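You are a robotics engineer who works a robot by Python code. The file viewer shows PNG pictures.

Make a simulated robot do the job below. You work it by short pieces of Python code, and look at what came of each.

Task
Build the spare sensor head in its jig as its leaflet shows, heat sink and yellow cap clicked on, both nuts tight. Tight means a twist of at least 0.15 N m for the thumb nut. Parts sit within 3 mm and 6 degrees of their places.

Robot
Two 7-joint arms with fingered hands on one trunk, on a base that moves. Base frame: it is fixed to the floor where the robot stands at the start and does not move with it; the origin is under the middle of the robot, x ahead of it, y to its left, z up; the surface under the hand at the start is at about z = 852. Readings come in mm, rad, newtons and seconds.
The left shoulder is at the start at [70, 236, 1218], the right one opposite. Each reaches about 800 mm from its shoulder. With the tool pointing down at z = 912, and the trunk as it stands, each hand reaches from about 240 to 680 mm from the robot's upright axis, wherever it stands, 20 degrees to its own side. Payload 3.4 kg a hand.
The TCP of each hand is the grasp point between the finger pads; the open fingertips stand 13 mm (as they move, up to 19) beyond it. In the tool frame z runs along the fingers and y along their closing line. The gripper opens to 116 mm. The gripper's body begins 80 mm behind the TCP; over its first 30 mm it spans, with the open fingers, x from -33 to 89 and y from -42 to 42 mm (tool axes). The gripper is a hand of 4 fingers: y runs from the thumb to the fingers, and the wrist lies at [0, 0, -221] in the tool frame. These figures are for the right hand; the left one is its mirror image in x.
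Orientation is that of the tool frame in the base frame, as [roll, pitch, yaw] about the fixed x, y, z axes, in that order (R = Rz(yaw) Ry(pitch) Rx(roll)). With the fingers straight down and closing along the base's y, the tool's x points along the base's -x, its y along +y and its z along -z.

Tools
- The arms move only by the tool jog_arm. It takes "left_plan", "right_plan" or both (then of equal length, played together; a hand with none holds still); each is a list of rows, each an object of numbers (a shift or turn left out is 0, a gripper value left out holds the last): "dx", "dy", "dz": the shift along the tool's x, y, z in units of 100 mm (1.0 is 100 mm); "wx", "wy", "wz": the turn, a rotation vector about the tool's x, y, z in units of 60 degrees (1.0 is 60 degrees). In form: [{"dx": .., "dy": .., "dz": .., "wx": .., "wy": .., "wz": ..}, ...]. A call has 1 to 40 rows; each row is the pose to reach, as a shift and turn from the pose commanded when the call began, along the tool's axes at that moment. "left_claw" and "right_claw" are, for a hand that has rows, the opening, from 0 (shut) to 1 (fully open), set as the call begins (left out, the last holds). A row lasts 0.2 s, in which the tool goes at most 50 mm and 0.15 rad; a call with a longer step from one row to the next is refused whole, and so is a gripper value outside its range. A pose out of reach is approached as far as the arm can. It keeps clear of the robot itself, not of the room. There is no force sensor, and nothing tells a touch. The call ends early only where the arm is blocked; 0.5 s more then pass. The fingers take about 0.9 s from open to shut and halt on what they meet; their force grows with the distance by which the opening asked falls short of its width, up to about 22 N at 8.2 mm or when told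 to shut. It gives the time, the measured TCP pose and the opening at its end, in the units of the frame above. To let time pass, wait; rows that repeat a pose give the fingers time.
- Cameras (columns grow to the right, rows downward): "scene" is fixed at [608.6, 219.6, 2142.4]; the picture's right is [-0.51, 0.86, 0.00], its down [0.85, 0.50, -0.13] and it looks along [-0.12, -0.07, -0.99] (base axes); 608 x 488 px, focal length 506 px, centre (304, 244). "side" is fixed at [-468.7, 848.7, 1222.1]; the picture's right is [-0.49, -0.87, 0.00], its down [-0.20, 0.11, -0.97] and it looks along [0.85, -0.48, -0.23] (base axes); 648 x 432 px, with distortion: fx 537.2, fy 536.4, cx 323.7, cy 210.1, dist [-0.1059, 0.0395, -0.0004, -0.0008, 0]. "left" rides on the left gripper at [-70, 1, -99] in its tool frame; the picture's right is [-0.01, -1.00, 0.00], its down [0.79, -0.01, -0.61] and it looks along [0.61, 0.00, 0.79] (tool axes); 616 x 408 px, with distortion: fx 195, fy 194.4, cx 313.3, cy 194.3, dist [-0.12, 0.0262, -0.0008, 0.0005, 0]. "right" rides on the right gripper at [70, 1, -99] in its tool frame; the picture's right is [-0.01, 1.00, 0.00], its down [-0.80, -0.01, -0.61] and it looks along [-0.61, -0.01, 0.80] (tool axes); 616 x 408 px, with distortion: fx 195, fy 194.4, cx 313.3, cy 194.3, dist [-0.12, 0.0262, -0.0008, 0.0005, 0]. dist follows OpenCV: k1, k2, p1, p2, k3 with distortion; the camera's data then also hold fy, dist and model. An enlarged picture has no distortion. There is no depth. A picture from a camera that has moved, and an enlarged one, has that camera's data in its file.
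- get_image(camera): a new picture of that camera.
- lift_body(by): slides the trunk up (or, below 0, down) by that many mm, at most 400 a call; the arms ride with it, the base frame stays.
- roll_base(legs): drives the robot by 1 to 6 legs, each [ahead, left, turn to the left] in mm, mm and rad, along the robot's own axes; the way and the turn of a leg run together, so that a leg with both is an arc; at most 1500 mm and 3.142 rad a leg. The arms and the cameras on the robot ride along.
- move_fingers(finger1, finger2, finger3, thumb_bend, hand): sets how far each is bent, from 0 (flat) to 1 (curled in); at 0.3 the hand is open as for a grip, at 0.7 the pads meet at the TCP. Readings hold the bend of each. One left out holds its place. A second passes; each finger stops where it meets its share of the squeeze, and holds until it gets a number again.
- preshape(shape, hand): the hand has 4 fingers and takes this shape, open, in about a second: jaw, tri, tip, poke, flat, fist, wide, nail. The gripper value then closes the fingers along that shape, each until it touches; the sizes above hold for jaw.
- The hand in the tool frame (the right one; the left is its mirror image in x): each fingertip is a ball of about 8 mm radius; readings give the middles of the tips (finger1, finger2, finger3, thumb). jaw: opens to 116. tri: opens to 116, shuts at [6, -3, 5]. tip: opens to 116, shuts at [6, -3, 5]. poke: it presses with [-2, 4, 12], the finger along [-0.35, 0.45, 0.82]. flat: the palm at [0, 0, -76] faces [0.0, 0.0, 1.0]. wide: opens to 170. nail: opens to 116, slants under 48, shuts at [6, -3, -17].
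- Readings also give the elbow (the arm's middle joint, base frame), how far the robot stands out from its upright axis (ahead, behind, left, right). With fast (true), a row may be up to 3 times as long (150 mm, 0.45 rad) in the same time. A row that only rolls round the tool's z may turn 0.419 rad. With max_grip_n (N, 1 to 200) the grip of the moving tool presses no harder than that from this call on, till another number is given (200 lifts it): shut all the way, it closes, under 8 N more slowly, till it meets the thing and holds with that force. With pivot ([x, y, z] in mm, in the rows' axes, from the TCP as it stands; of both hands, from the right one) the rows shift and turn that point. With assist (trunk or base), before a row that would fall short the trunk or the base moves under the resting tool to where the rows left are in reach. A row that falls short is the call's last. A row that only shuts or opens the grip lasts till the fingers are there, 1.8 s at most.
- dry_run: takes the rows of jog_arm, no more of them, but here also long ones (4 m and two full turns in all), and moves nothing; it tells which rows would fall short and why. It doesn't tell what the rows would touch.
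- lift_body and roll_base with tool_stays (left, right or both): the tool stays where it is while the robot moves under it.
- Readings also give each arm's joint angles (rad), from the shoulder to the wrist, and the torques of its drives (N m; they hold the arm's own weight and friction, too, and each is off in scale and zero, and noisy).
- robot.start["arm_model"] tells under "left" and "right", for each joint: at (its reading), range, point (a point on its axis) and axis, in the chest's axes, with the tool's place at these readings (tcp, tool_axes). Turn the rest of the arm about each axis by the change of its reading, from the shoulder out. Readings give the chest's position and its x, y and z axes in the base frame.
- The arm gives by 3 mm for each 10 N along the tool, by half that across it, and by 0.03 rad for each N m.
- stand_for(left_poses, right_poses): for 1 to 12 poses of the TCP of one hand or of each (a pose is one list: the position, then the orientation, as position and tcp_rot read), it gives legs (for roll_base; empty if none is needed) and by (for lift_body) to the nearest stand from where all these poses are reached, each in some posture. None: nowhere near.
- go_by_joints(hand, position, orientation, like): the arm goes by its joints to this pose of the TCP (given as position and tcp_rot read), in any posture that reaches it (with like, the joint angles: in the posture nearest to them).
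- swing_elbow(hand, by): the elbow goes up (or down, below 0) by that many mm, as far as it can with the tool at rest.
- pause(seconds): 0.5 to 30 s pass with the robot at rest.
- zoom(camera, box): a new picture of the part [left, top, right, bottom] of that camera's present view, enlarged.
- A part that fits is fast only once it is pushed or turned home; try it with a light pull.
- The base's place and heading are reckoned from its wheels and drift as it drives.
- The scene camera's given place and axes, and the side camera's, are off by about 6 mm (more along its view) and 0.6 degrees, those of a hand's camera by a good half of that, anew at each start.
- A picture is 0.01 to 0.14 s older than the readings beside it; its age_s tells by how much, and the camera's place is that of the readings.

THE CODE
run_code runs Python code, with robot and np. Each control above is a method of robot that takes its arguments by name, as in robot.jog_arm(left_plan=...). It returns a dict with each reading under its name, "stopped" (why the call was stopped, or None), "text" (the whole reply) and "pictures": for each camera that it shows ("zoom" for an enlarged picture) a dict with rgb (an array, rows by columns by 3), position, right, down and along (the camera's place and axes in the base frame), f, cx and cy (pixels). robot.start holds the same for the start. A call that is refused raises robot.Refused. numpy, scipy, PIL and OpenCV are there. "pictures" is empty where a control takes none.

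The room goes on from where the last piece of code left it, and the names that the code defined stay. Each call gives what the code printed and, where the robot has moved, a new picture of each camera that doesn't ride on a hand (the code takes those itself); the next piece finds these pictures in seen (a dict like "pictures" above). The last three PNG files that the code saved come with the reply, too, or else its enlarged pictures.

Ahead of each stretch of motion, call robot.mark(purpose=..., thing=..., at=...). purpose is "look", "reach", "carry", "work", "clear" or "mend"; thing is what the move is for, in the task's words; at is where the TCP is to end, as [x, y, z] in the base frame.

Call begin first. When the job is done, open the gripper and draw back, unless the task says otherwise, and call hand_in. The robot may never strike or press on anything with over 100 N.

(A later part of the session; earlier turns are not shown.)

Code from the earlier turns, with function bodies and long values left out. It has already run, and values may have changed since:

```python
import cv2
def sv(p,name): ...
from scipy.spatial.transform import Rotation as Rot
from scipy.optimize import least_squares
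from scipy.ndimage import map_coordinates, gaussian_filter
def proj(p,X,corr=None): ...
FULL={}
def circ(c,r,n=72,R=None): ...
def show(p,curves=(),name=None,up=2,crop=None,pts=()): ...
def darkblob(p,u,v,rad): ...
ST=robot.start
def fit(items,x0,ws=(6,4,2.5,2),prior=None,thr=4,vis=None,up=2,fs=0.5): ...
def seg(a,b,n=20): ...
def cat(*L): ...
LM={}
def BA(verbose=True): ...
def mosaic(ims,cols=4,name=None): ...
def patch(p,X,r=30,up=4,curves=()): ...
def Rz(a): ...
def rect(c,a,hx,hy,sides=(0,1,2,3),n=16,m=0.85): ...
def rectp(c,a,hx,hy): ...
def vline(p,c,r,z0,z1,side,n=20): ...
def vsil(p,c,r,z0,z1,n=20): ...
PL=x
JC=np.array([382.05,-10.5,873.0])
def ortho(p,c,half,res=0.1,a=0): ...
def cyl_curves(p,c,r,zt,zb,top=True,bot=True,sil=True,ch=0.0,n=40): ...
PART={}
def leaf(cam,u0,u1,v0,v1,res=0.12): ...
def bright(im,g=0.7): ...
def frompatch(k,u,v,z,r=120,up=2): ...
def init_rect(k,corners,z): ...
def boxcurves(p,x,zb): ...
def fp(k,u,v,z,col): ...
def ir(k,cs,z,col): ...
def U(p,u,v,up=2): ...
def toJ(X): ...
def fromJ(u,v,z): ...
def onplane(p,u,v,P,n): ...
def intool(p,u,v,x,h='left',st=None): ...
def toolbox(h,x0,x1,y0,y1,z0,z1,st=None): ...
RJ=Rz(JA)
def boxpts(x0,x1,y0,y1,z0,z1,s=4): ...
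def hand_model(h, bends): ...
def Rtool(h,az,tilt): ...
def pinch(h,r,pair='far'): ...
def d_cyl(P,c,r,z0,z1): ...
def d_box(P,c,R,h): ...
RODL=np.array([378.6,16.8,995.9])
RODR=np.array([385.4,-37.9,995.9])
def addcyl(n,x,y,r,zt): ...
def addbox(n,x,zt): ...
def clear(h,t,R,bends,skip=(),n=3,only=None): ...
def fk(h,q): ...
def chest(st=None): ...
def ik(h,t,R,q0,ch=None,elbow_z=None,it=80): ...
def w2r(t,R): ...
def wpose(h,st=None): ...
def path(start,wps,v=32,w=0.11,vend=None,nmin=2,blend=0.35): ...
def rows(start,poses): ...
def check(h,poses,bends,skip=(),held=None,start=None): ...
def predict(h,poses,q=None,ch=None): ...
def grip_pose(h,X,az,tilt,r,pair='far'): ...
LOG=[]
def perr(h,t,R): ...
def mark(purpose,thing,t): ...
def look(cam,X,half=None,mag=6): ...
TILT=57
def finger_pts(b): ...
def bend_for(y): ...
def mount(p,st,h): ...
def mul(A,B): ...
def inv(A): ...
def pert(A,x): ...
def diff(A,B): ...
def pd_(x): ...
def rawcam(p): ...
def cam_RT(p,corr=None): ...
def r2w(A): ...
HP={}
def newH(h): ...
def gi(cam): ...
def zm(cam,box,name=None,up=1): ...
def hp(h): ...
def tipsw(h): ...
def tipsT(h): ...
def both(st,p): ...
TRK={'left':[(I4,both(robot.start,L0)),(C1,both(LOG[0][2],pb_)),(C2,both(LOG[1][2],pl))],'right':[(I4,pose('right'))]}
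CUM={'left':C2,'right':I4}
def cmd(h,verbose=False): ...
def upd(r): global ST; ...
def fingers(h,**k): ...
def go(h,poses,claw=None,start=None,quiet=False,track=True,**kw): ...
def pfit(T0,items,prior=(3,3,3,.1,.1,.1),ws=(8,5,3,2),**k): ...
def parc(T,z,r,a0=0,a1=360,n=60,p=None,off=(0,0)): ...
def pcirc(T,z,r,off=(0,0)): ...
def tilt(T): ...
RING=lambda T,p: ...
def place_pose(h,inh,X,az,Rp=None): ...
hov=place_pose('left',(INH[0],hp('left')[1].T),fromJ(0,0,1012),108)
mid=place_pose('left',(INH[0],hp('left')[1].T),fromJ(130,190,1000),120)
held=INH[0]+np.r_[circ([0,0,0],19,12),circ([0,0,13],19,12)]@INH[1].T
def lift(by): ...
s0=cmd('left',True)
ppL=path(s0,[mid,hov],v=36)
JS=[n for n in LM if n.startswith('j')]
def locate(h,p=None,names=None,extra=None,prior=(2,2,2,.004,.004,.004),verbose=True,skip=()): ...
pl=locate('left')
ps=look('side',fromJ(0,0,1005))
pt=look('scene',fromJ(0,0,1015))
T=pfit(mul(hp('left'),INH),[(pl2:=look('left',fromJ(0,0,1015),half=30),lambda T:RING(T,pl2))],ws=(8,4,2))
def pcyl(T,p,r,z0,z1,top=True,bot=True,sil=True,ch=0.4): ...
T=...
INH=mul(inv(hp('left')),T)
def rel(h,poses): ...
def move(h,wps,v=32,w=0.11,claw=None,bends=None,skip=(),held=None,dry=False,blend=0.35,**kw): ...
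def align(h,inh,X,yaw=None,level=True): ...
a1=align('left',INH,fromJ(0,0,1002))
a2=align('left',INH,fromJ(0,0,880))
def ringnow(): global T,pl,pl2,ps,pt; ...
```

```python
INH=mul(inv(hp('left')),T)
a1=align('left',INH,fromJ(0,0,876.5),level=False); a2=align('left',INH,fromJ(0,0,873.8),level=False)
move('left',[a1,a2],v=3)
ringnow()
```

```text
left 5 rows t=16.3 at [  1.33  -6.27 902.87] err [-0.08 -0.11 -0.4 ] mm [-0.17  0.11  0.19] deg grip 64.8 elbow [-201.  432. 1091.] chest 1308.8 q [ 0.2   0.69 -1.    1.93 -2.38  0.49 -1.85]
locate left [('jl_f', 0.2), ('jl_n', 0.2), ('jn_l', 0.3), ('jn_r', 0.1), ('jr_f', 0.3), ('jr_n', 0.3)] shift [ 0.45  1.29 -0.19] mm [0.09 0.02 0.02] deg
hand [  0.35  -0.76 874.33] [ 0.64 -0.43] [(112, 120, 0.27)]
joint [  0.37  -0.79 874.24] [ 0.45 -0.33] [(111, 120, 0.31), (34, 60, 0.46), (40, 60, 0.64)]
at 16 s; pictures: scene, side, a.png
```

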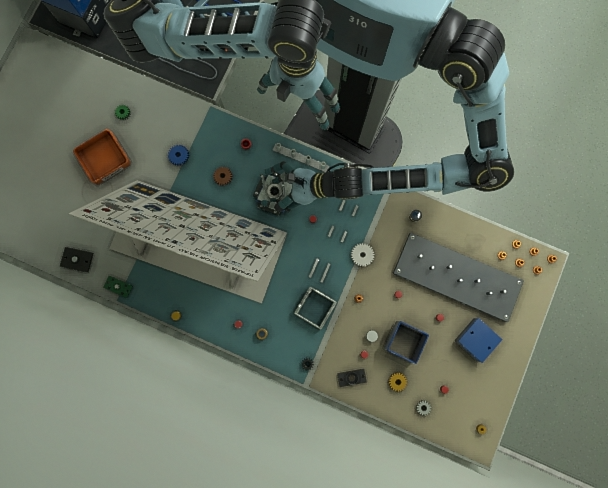

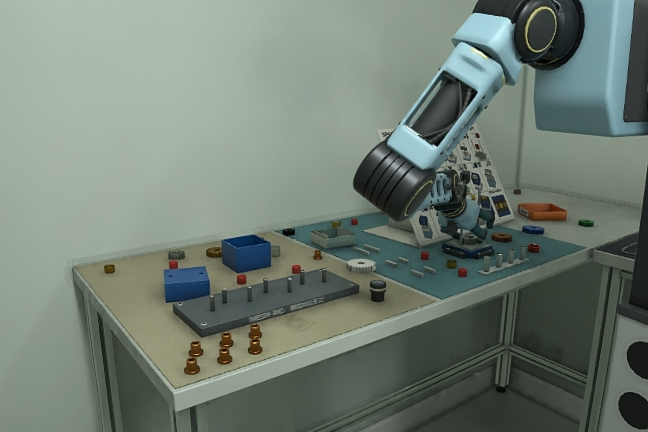

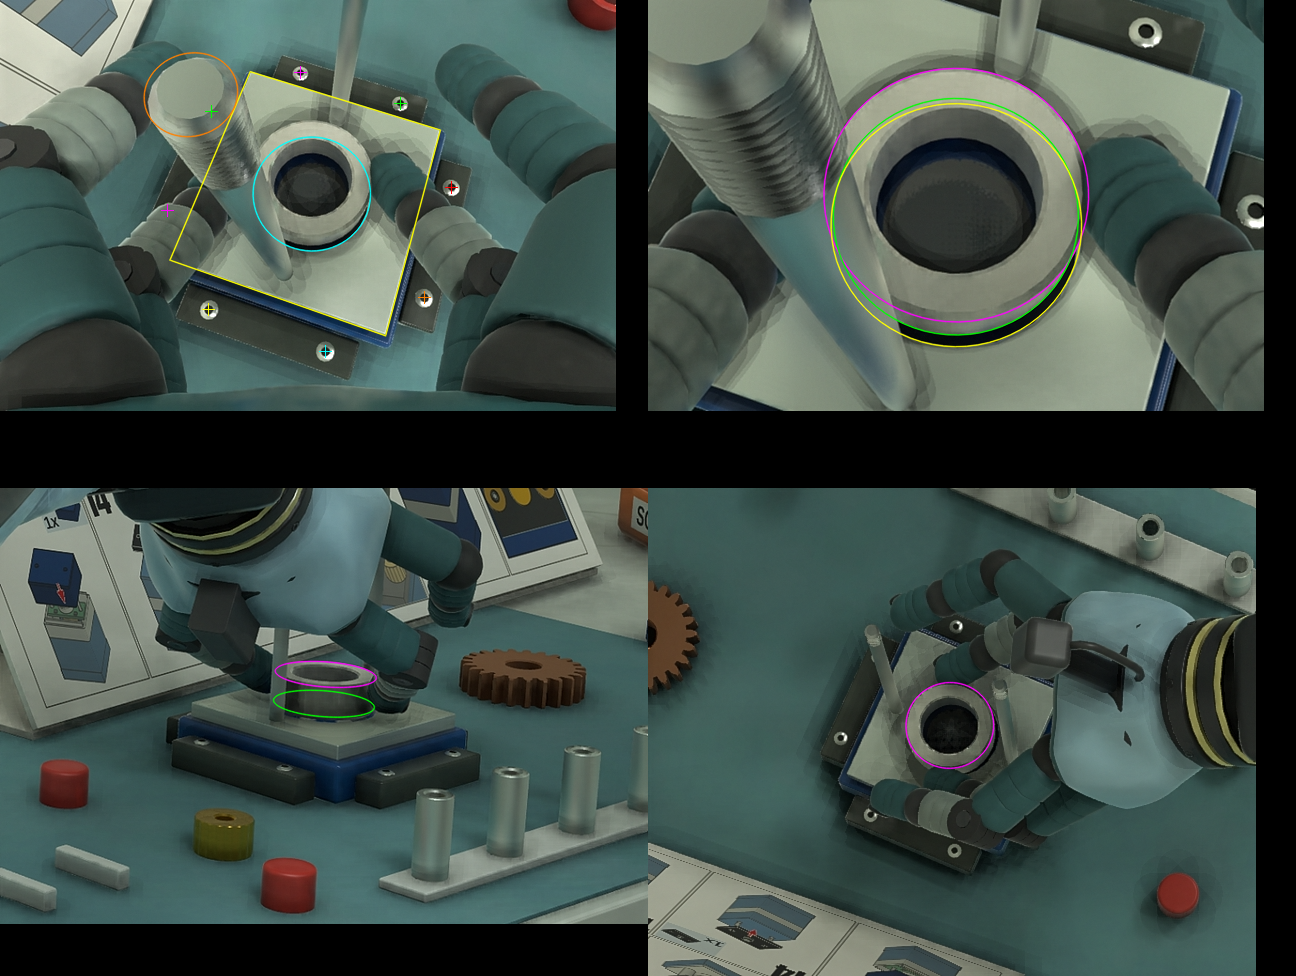

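```python
INH=mul(inv(hp('left')),T)
a1=align('left',INH,fromJ(0.05,-0.1,873.8),level=False); a2=align('left',INH,fromJ(0.05,-0.1,872.2),level=False)
move('left',[a1,a2],v=2)
ringnow()
```

```text
left 3 rows t=17.0 at [  0.97  -5.84 902.38] err [-0.08 -0.24  1.24] mm [-0.29 -0.11  0.1 ] deg grip 64.8 elbow [-202.  428. 1089.] chest 1308.2 q [ 0.2   0.69 -1.01  1.93 -2.38  0.48 -1.85]
locate left [('jl_f', 0.3), ('jl_n', 0.2), ('jn_l', 0.3), ('jn_r', 0.1), ('jr_f', 0.3), ('jr_n', 0.3)] shift [0.82 0.98 0.09] mm [0.12 0.03 0.06] deg
hand [  0.39  -0.77 874.11] [ 0.38 -0.04] [(112, 120, 0.27)]
joint [  0.41  -0.82 873.98] [0.24 0.09] [(112, 120, 0.28), (38, 60, 0.49), (34, 60, 0.53)]
at 17 s; pictures: scene, side, a.png
```

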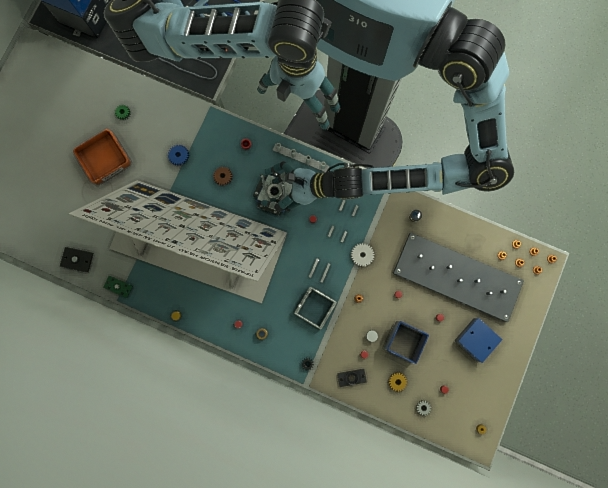

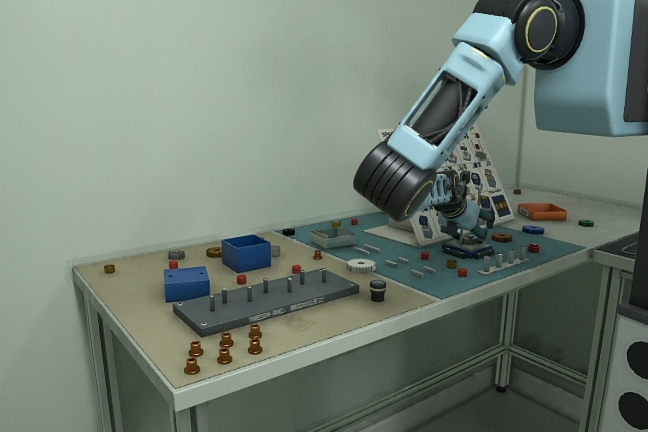

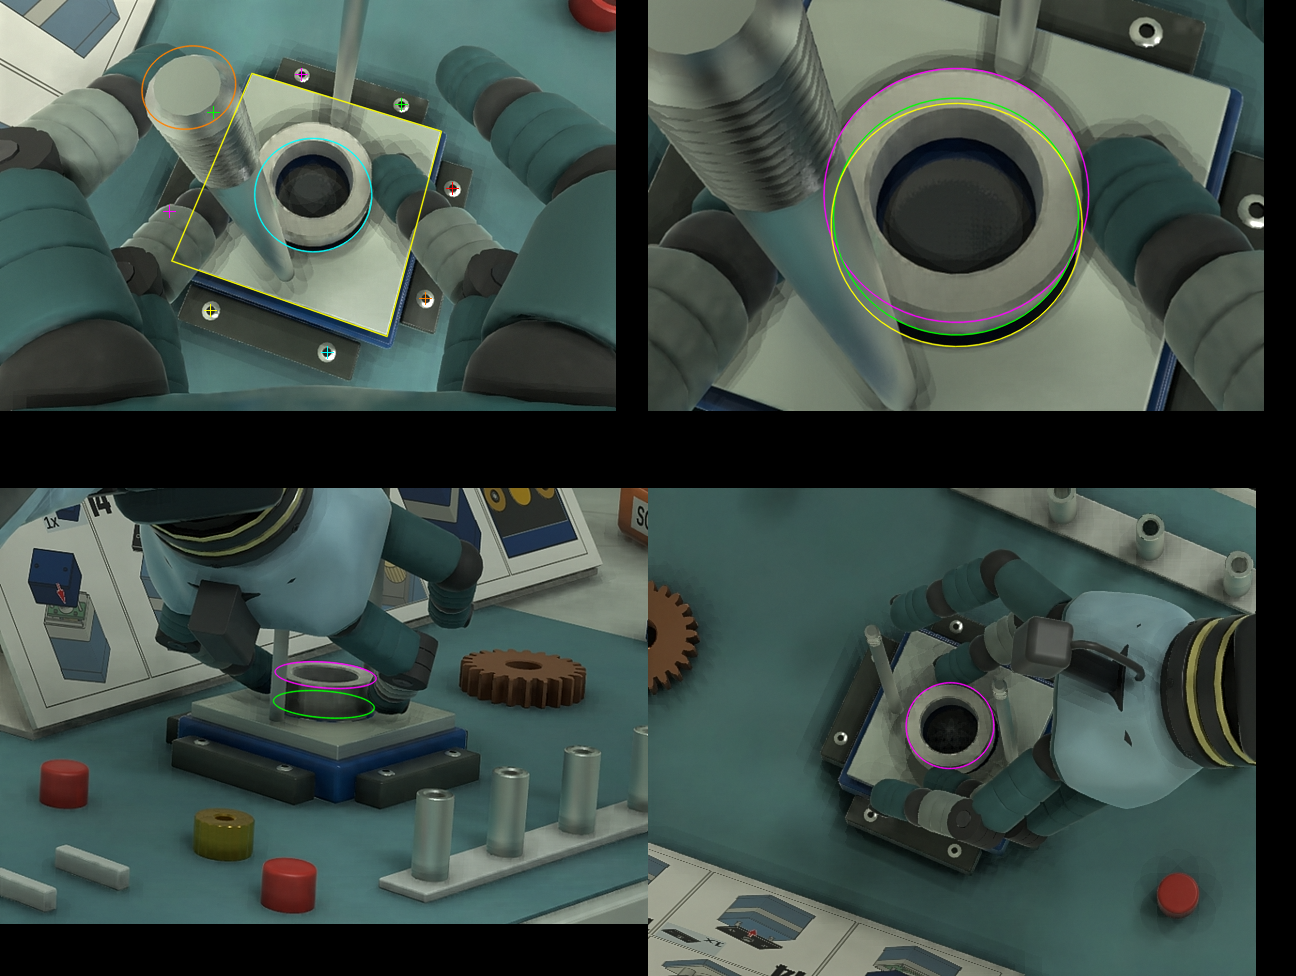

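```python
TRK['left']=TRK['left'][:-1]
def nudge(h,steps,**kw):
    """steps: cumulative offsets [du,dv,dz] of the commanded pose, jig axes"""
    C=cmd(h); return go(h,[(C[0]+RJ@np.array(s,float),C[1]) for s in steps],start=C,**kw)
nudge('left',[[0,0,2],[0,0.1,3.0]])
ringnow()
```

```text
left 2 rows t=17.5 at [  1.25  -6.53 902.97] err [ 0.29 -0.99 -1.18] mm [-0.17 -0.04  0.18] deg grip 64.8 elbow [-199.  429. 1088.] chest 1308.0 q [ 0.2   0.69 -1.    1.93 -2.38  0.49 -1.85]
locate left [('jl_f', 0.3), ('jl_n', 0.2), ('jn_l', 0.3), ('jn_r', 0.1), ('jr_f', 0.2), ('jr_n', 0.3)] shift [ 0.56  1.63 -0.34] mm [ 0.12  0.02 -0.02] deg
hand [  0.44  -0.71 874.28] [ 0.48 -0.4 ] [(110, 120, 0.27)]
joint [  0.46  -0.75 874.15] [ 0.29 -0.3 ] [(108, 120, 0.28), (32, 60, 0.35), (31, 60, 0.52)]
at 18 s; pictures: scene, side, a.png
```

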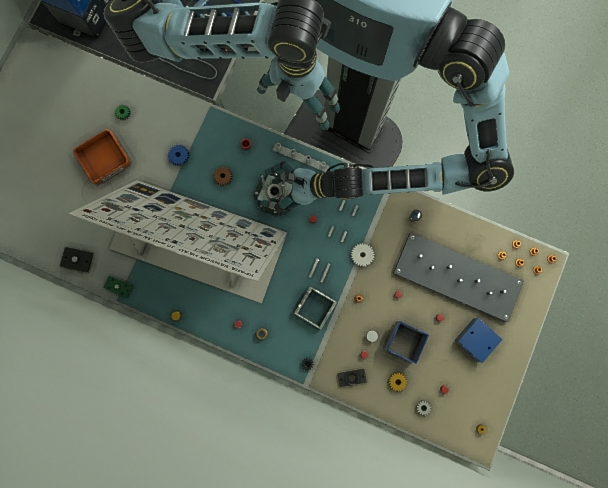

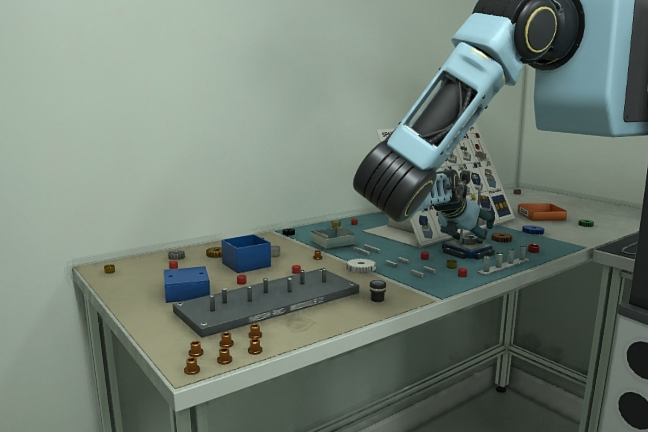

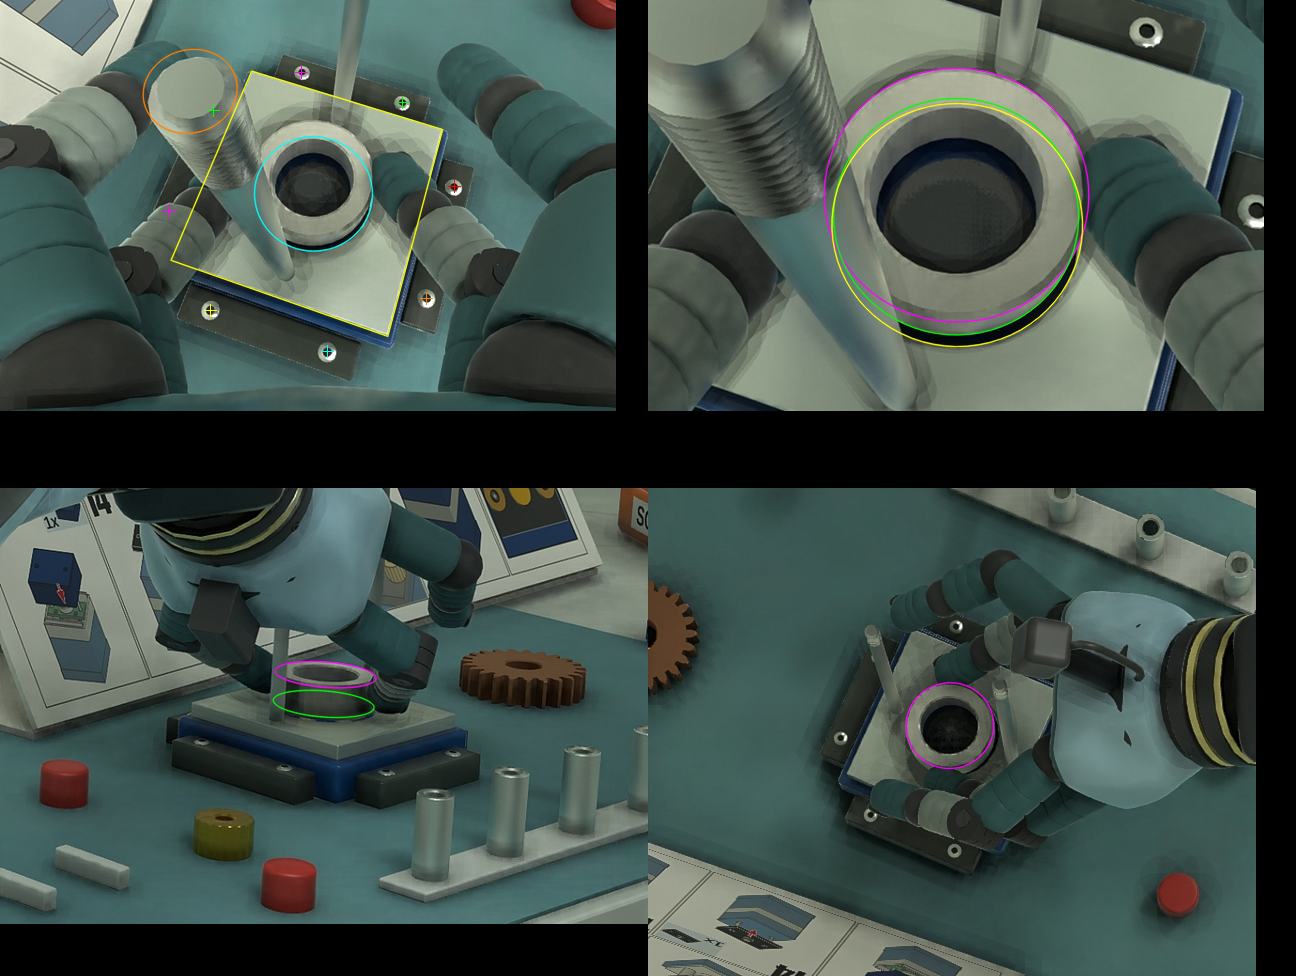

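```python
tw=tipsw('left'); print([toJ(t) for t in tw])
ps=look('side',JC+[0,0,5]); pr=locate('right'); pr=look('right',JC+[0,0,5])
sv(bright(patch(ps,JC+[0,0,5],r=110,up=5),0.55),'a.png')
sv(bright(patch(pr,JC+[0,0,5],r=110,up=5,curves=[circ(JC,19.5)]),0.7),'b.png')
for l in LOG[-4:]: print(l[2]['left_joint torques'],l[2]['left_joint angles'],l[2]['left_position'],l[2]['chest position'])
```

```text
[array([ 44.77,  -6.16, 915.47]), array([ 24.43,   6.31, 882.43]), array([-23.14,  -8.76, 882.39]), array([-31.07, -31.33, 915.51])]
locate right [('jf_r', 0.1), ('jn_r', 0.1), ('jr_f', 0.1)] shift [ 0.65 -0.08  0.26] mm [-0.   -0.07  0.08] deg
[5.89, 0.97, 3.01, 4.17, 0.2, -0.76, -0.06] [0.206, 0.7, -0.998, 1.953, -2.372, 0.501, -1.84] [385.7, -15.4, 909.4] [2.4, 0.5, 1308.8]
[5.25, 0.98, 2.83, 4.11, 0.05, -0.76, -0.04] [0.204, 0.689, -1.005, 1.934, -2.375, 0.49, -1.848] [384.1, -16.4, 902.8] [2.4, 0.6, 1308.8]
[4.73, 2.01, 2.12, 2.79, 0.15, -0.08, -0.01] [0.204, 0.689, -1.007, 1.93, -2.375, 0.485, -1.85] [384.1, -16.4, 902.5] [2.5, 0.9, 1308.2]
[5.52, 2.16, 3.29, 4.53, 0.12, -0.61, -0.01] [0.204, 0.689, -1.005, 1.934, -2.377, 0.49, -1.848] [384.2, -16.4, 902.7] [3.0, 0.8, 1308.0]
at 18 s; pictures: a.png, b.png
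```

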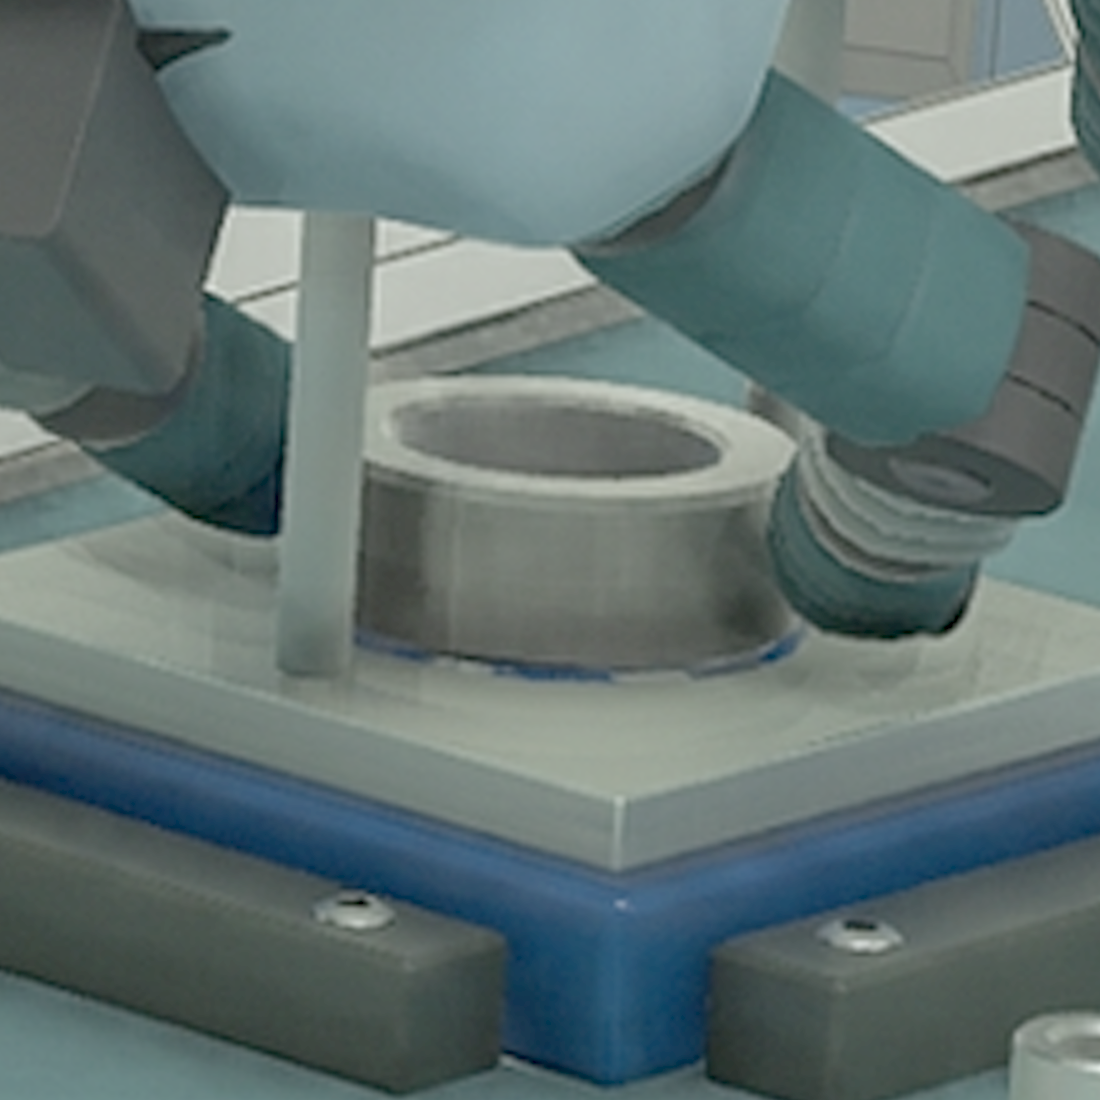

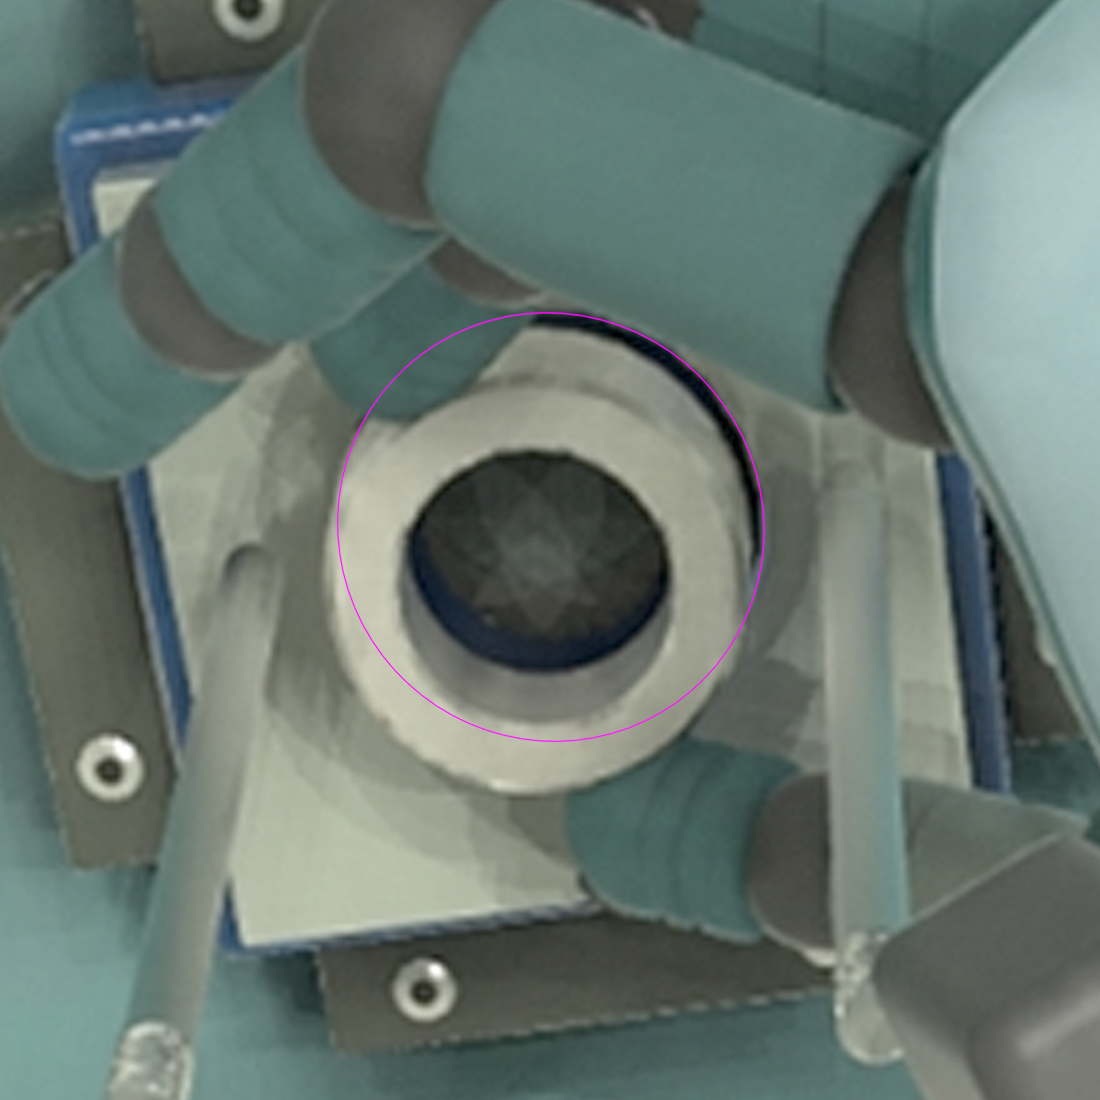

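```python
nudge('left',[[-0.3,0.5,0.4],[-0.5,0.8,0.0]])
print(ST['left_joint torques'])
ringnow()
```

```text
left 2 rows t=18.2 at [  1.09  -5.36 903.54] err [ 0.42 -0.15 -0.18] mm [-0.12  0.01  0.09] deg grip 64.8 elbow [-201.  433. 1091.] chest 1308.1 q [ 0.2   0.7  -1.    1.94 -2.38  0.49 -1.84]
[4.97, 1.79, 3.25, 4.61, 0.04, -0.73, -0.02]
locate left [('jl_f', 0.3), ('jl_n', 0.2), ('jn_l', 0.3), ('jn_r', 0.1), ('jr_f', 0.2), ('jr_n', 0.3)] shift [-0.22  1.77  0.15] mm [0.12 0.04 0.01] deg
hand [ -0.46   0.65 875.22] [ 0.5  -0.29] [(110, 120, 0.32)]
joint [ -0.43   0.59 875.09] [ 0.25 -0.1 ] [(109, 120, 0.33), (44, 60, 0.4), (35, 60, 0.52)]
at 18 s; pictures: scene, side, a.png
```

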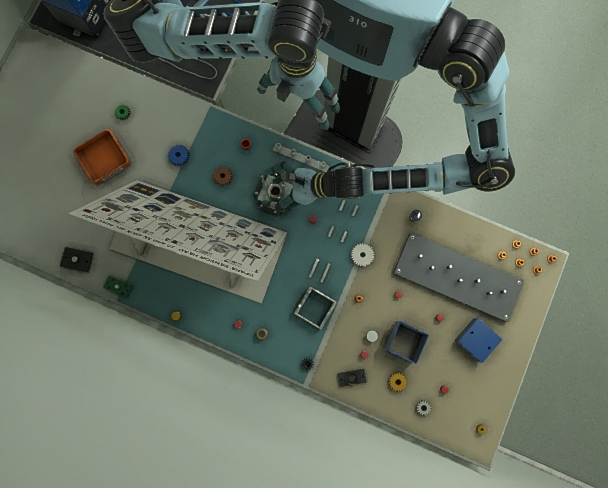

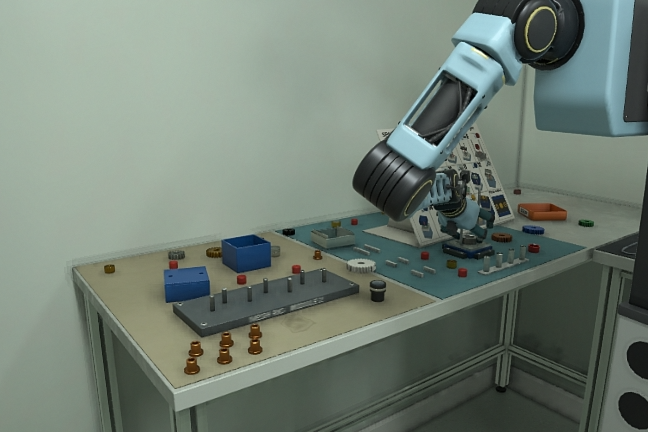

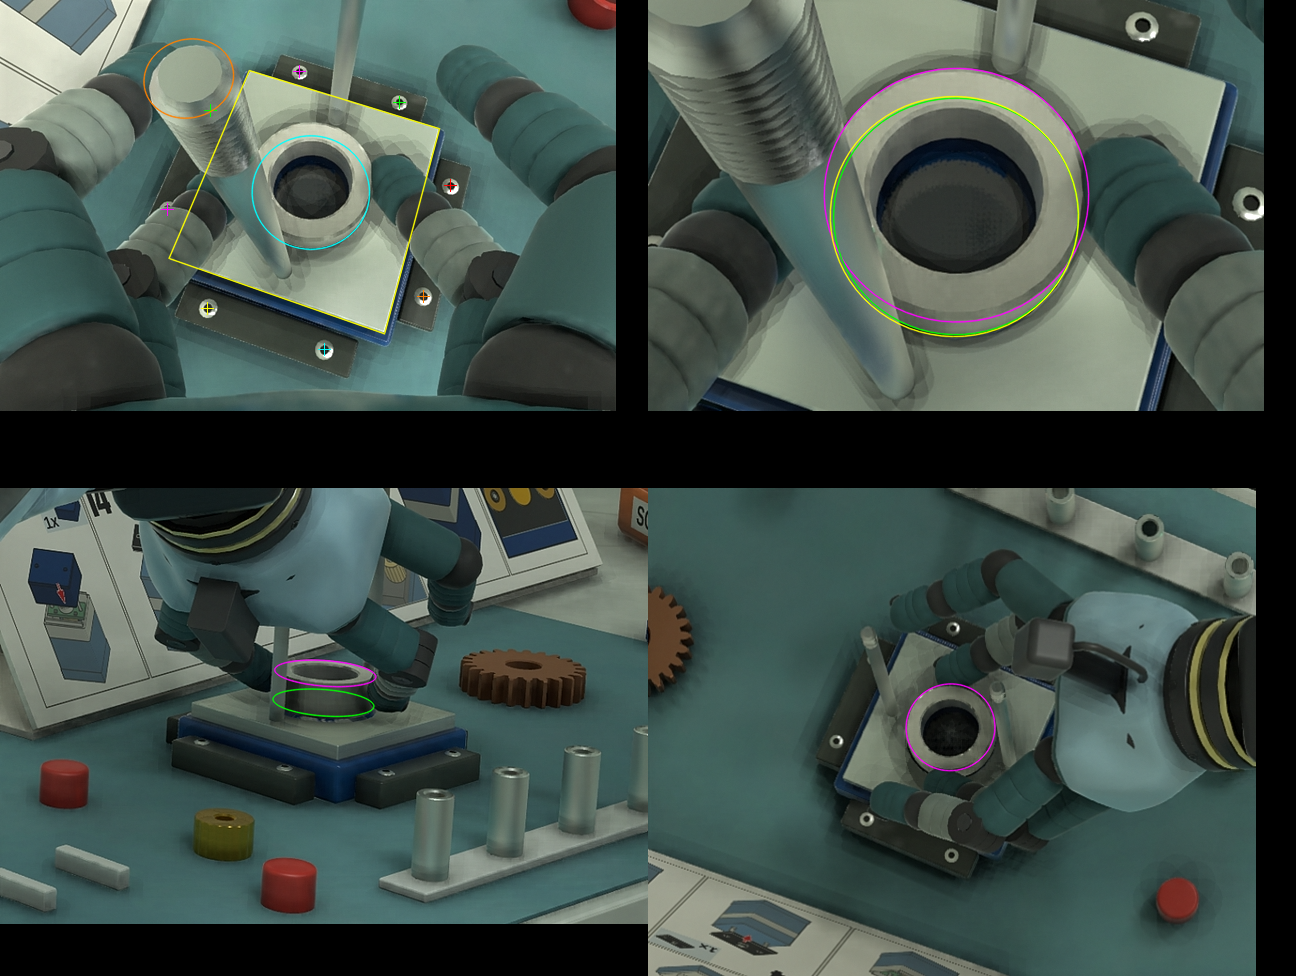

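```python
_path0=path
def path(start,wps,hold=1,**k):
    pp=_path0(start,wps,**k); return pp+[pp[-1]]*hold
nudge('left',[[0.45,-0.62,-0.3],[0.45,-0.62,-1.3],[0.45,-0.62,-2.5],[0.45,-0.62,-2.5],[0.45,-0.62,-2.5]],track=False)
print(ST['left_joint torques'])
ringnow()
```

```text
left 5 rows t=19.3 at [  0.99  -6.2  903.1 ] err [-0.26 -0.36  1.93] mm [-0.13 -0.07 -0.03] deg grip 64.8 elbow [-200.  431. 1091.] chest 1308.2 q [ 0.2   0.69 -1.01  1.93 -2.37  0.48 -1.85]
[4.39, 2.46, 2.25, 2.46, 0.08, 0.02, -0.01]
locate left [('jl_f', 0.2), ('jl_n', 0.3), ('jn_l', 0.3), ('jn_r', 0.1), ('jr_f', 0.3), ('jr_n', 0.3)] shift [ 0.42  2.03 -0.64] mm [0.1  0.03 0.08] deg
hand [  0.11  -0.   874.1 ] [ 0.46 -0.33] [(109, 120, 0.27)]
joint [  0.13  -0.05 873.96] [ 0.28 -0.18] [(108, 120, 0.29), (39, 60, 0.51), (30, 60, 0.57)]
at 19 s; pictures: scene, side, a.png
```

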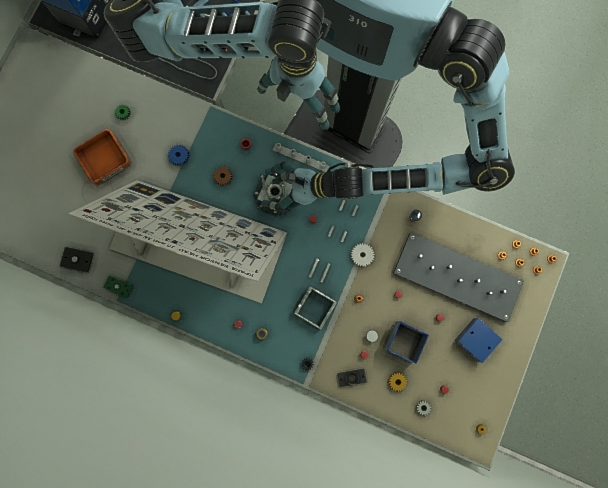

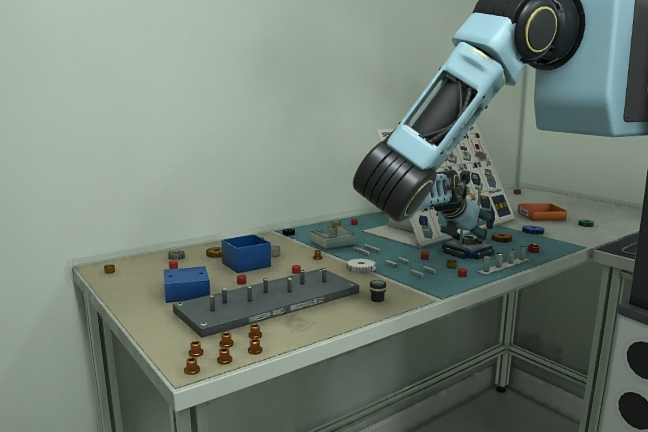

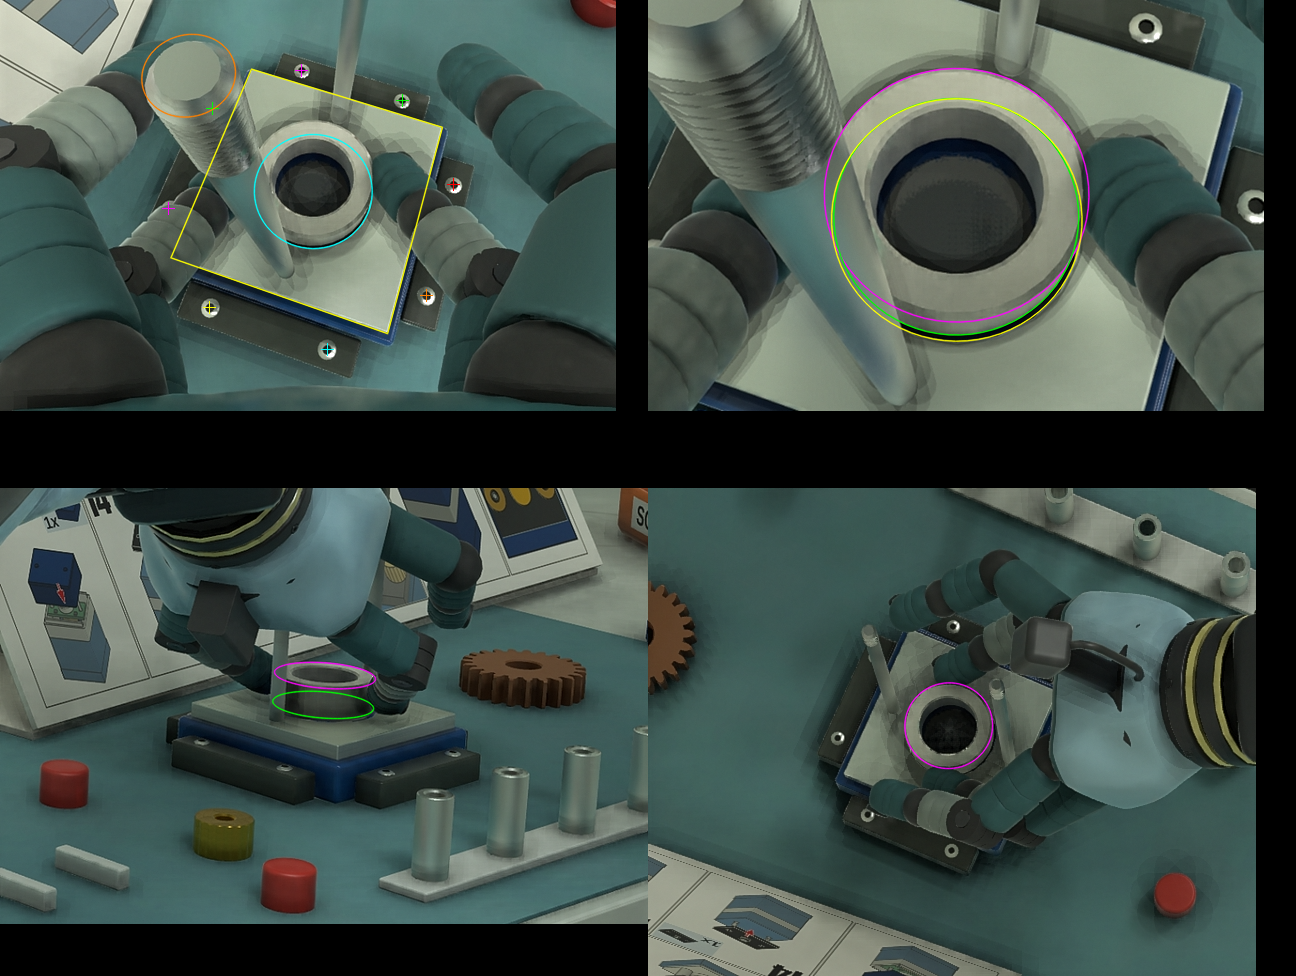

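```python
mark('clear','white ring (step 2)',hp('left')[0]+[0,0,140])
fingers('left',finger2=0.53,finger3=0.53)
INH0=INH; INH=mul(inv(hp('left')),(fromJ(0,0,869),np.eye(3)))
ringnow()
ps=look('side',JC+[0,0,5]); sv(bright(patch(ps,JC+[0,0,5],r=110,up=4),0.55),'b.png')
```

```text
t 20.7 bend [0.48, 0.52, 0.51, 0.48] tips [[-18.9, 40.2, 4.7], [19.1, 33.1, 8.2], [19.4, -34.3, 7.5], [-18.8, -39.7, 4.9]] w 64.8
locate left [('jl_f', 0.3), ('jl_n', 0.2), ('jn_l', 0.2), ('jr_f', 0.2), ('jr_n', 0.2)] shift [-0.03  1.87  0.29] mm [0.1  0.02 0.03] deg
hand [  0.23   1.73 870.28] [-0.15 -0.32] [(32, 120, 0.49)]
joint [  0.25   1.2  869.91] [ 0.7  -3.06] [(46, 120, 0.48), (35, 60, 0.41), (33, 60, 0.49)]
at 21 s; pictures: scene, side, a.png, b.png
```

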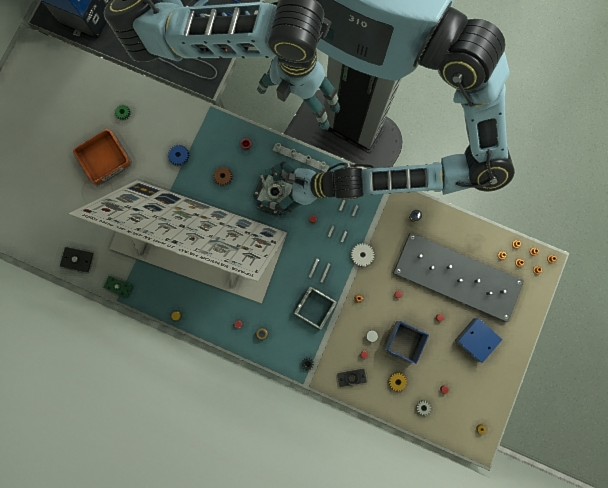

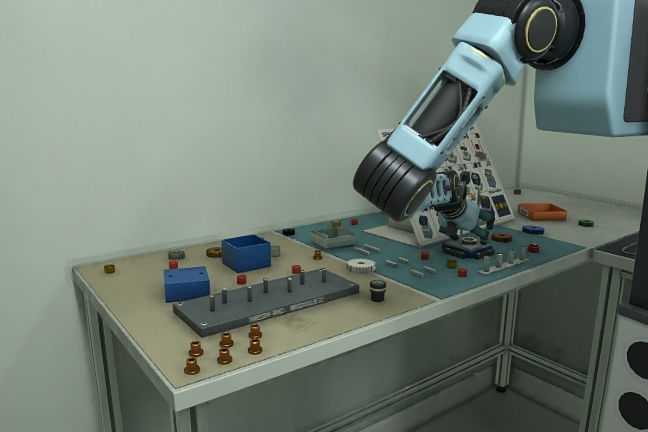

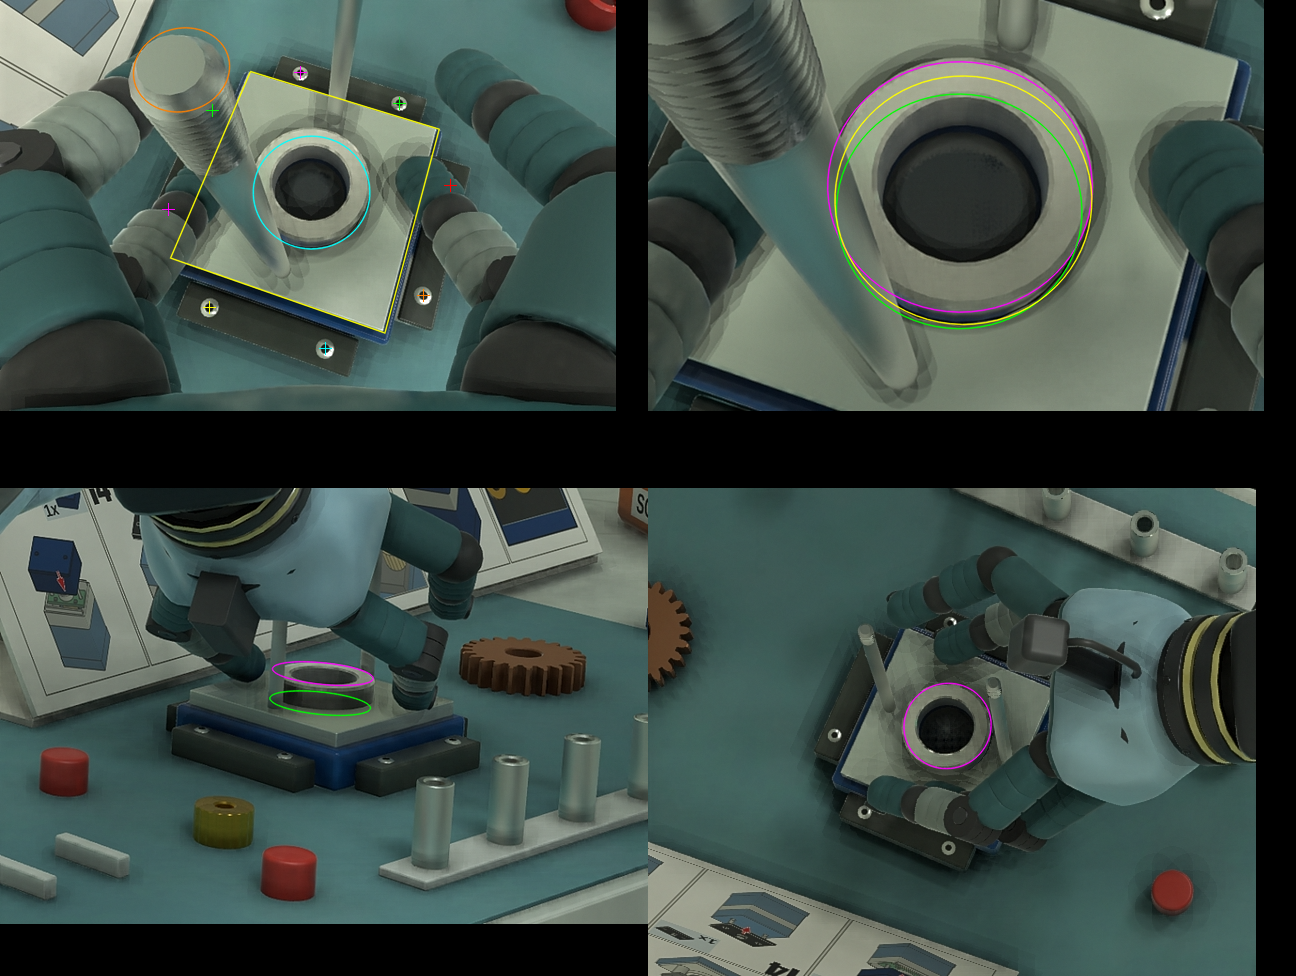

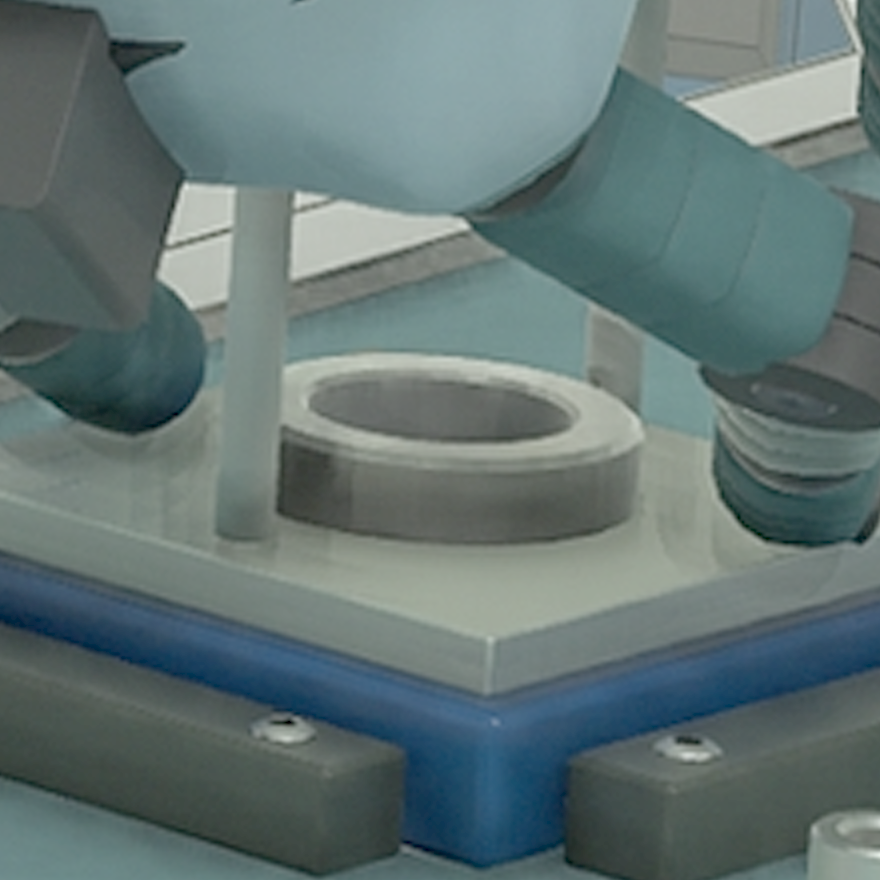

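```python
pr=look('right',JC+[0,0,5])
TR_=pfit((fromJ(0,0,868),np.eye(3)),[(ps,lambda T:parc(T,12.4,18.3,110,250,30,ps)),(ps,lambda T:parc(T,11.6,18.9,-40,70,30,ps)),(pl2,lambda T:cat(parc(T,12.3,18.9,100,230,40,pl2),parc(T,12.3,12.2,-60,60,30,pl2))),(pt,lambda T:parc(T,12.3,18.9))],ws=(3,2)); print(toJ(TR_[0]),tilt(TR_),fit.info)
addcyl('ring',JC[0],JC[1],19,881)
def tipz(y): return 5.2+(66.2-y)*(y-8)/29.1**2*3.5
def pinch(h,r,pair='far'):
    sx=(-1 if pair=='far' else 1 if pair=='near' else 0)*(1 if h=='right' else -1)
    return np.array([19*sx,0,tipz(r+6.5)])
def azv(a): return RJ@np.array([np.cos(np.radians(a)),np.sin(np.radians(a)),0])
ln=np.r_[PART['lens'][:2],877.0]
g=grip_pose('left',ln,112,TILT,14.3); H=hp('left'); B=[.48,.53,.53,.48]
print(clear('left',*g,B,skip=('lens',),n=4))
wp=[(H[0]+azv(108)*12+[0,0,10],H[1]),(H[0]+azv(108)*95+[0,0,40],H[1]),(g[0]+[0,0,40],g[1])]
move('left',wp,v=30,bends=B,dry=True);
```

```text
[  0.29  -0.22 868.77] [-0.15  0.3 ] [(27, 30, 0.2), (30, 30, 0.18), (70, 70, 0.24), (29, 60, 0.56)]
[(3.2, 'rig', [19.0, 46.0, -28.0]), (18.3, 'table', [19.0, 33.0, 5.0]), (105.1, 'o7', [-19.0, 40.0, 5.0]), (152.2, 'o3', [-19.0, 43.0, -4.0])]
clear [(2.9, 'base', 0, [19.0, 33.0, 5.0]), (5.9, 'ring', 0, [19.0, 33.0, 5.0]), (12.4, 'jigbars', 0, [19.0, 33.0, 5.0]), (13.2, 'rodL', 2, [19.0, 33.0, 5.0])]
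17 left hand would fall short: row 11, 12, 13, 14, 15, 16, 17 (row 11: joint 7 at its end (1 is at the shoulder); short by 6.0 mm and 0.0 rad; another posture of the arm reaches the last pose; with assist the robot looks for a place from which the rows are in reach) [-0.68  0.2   0.77  1.96 -1.57  1.63 -2.98] 22.7 elbow [-418.  374. 1090.]
at 21 s; pictures: scene, side, 236_zoom.png
```

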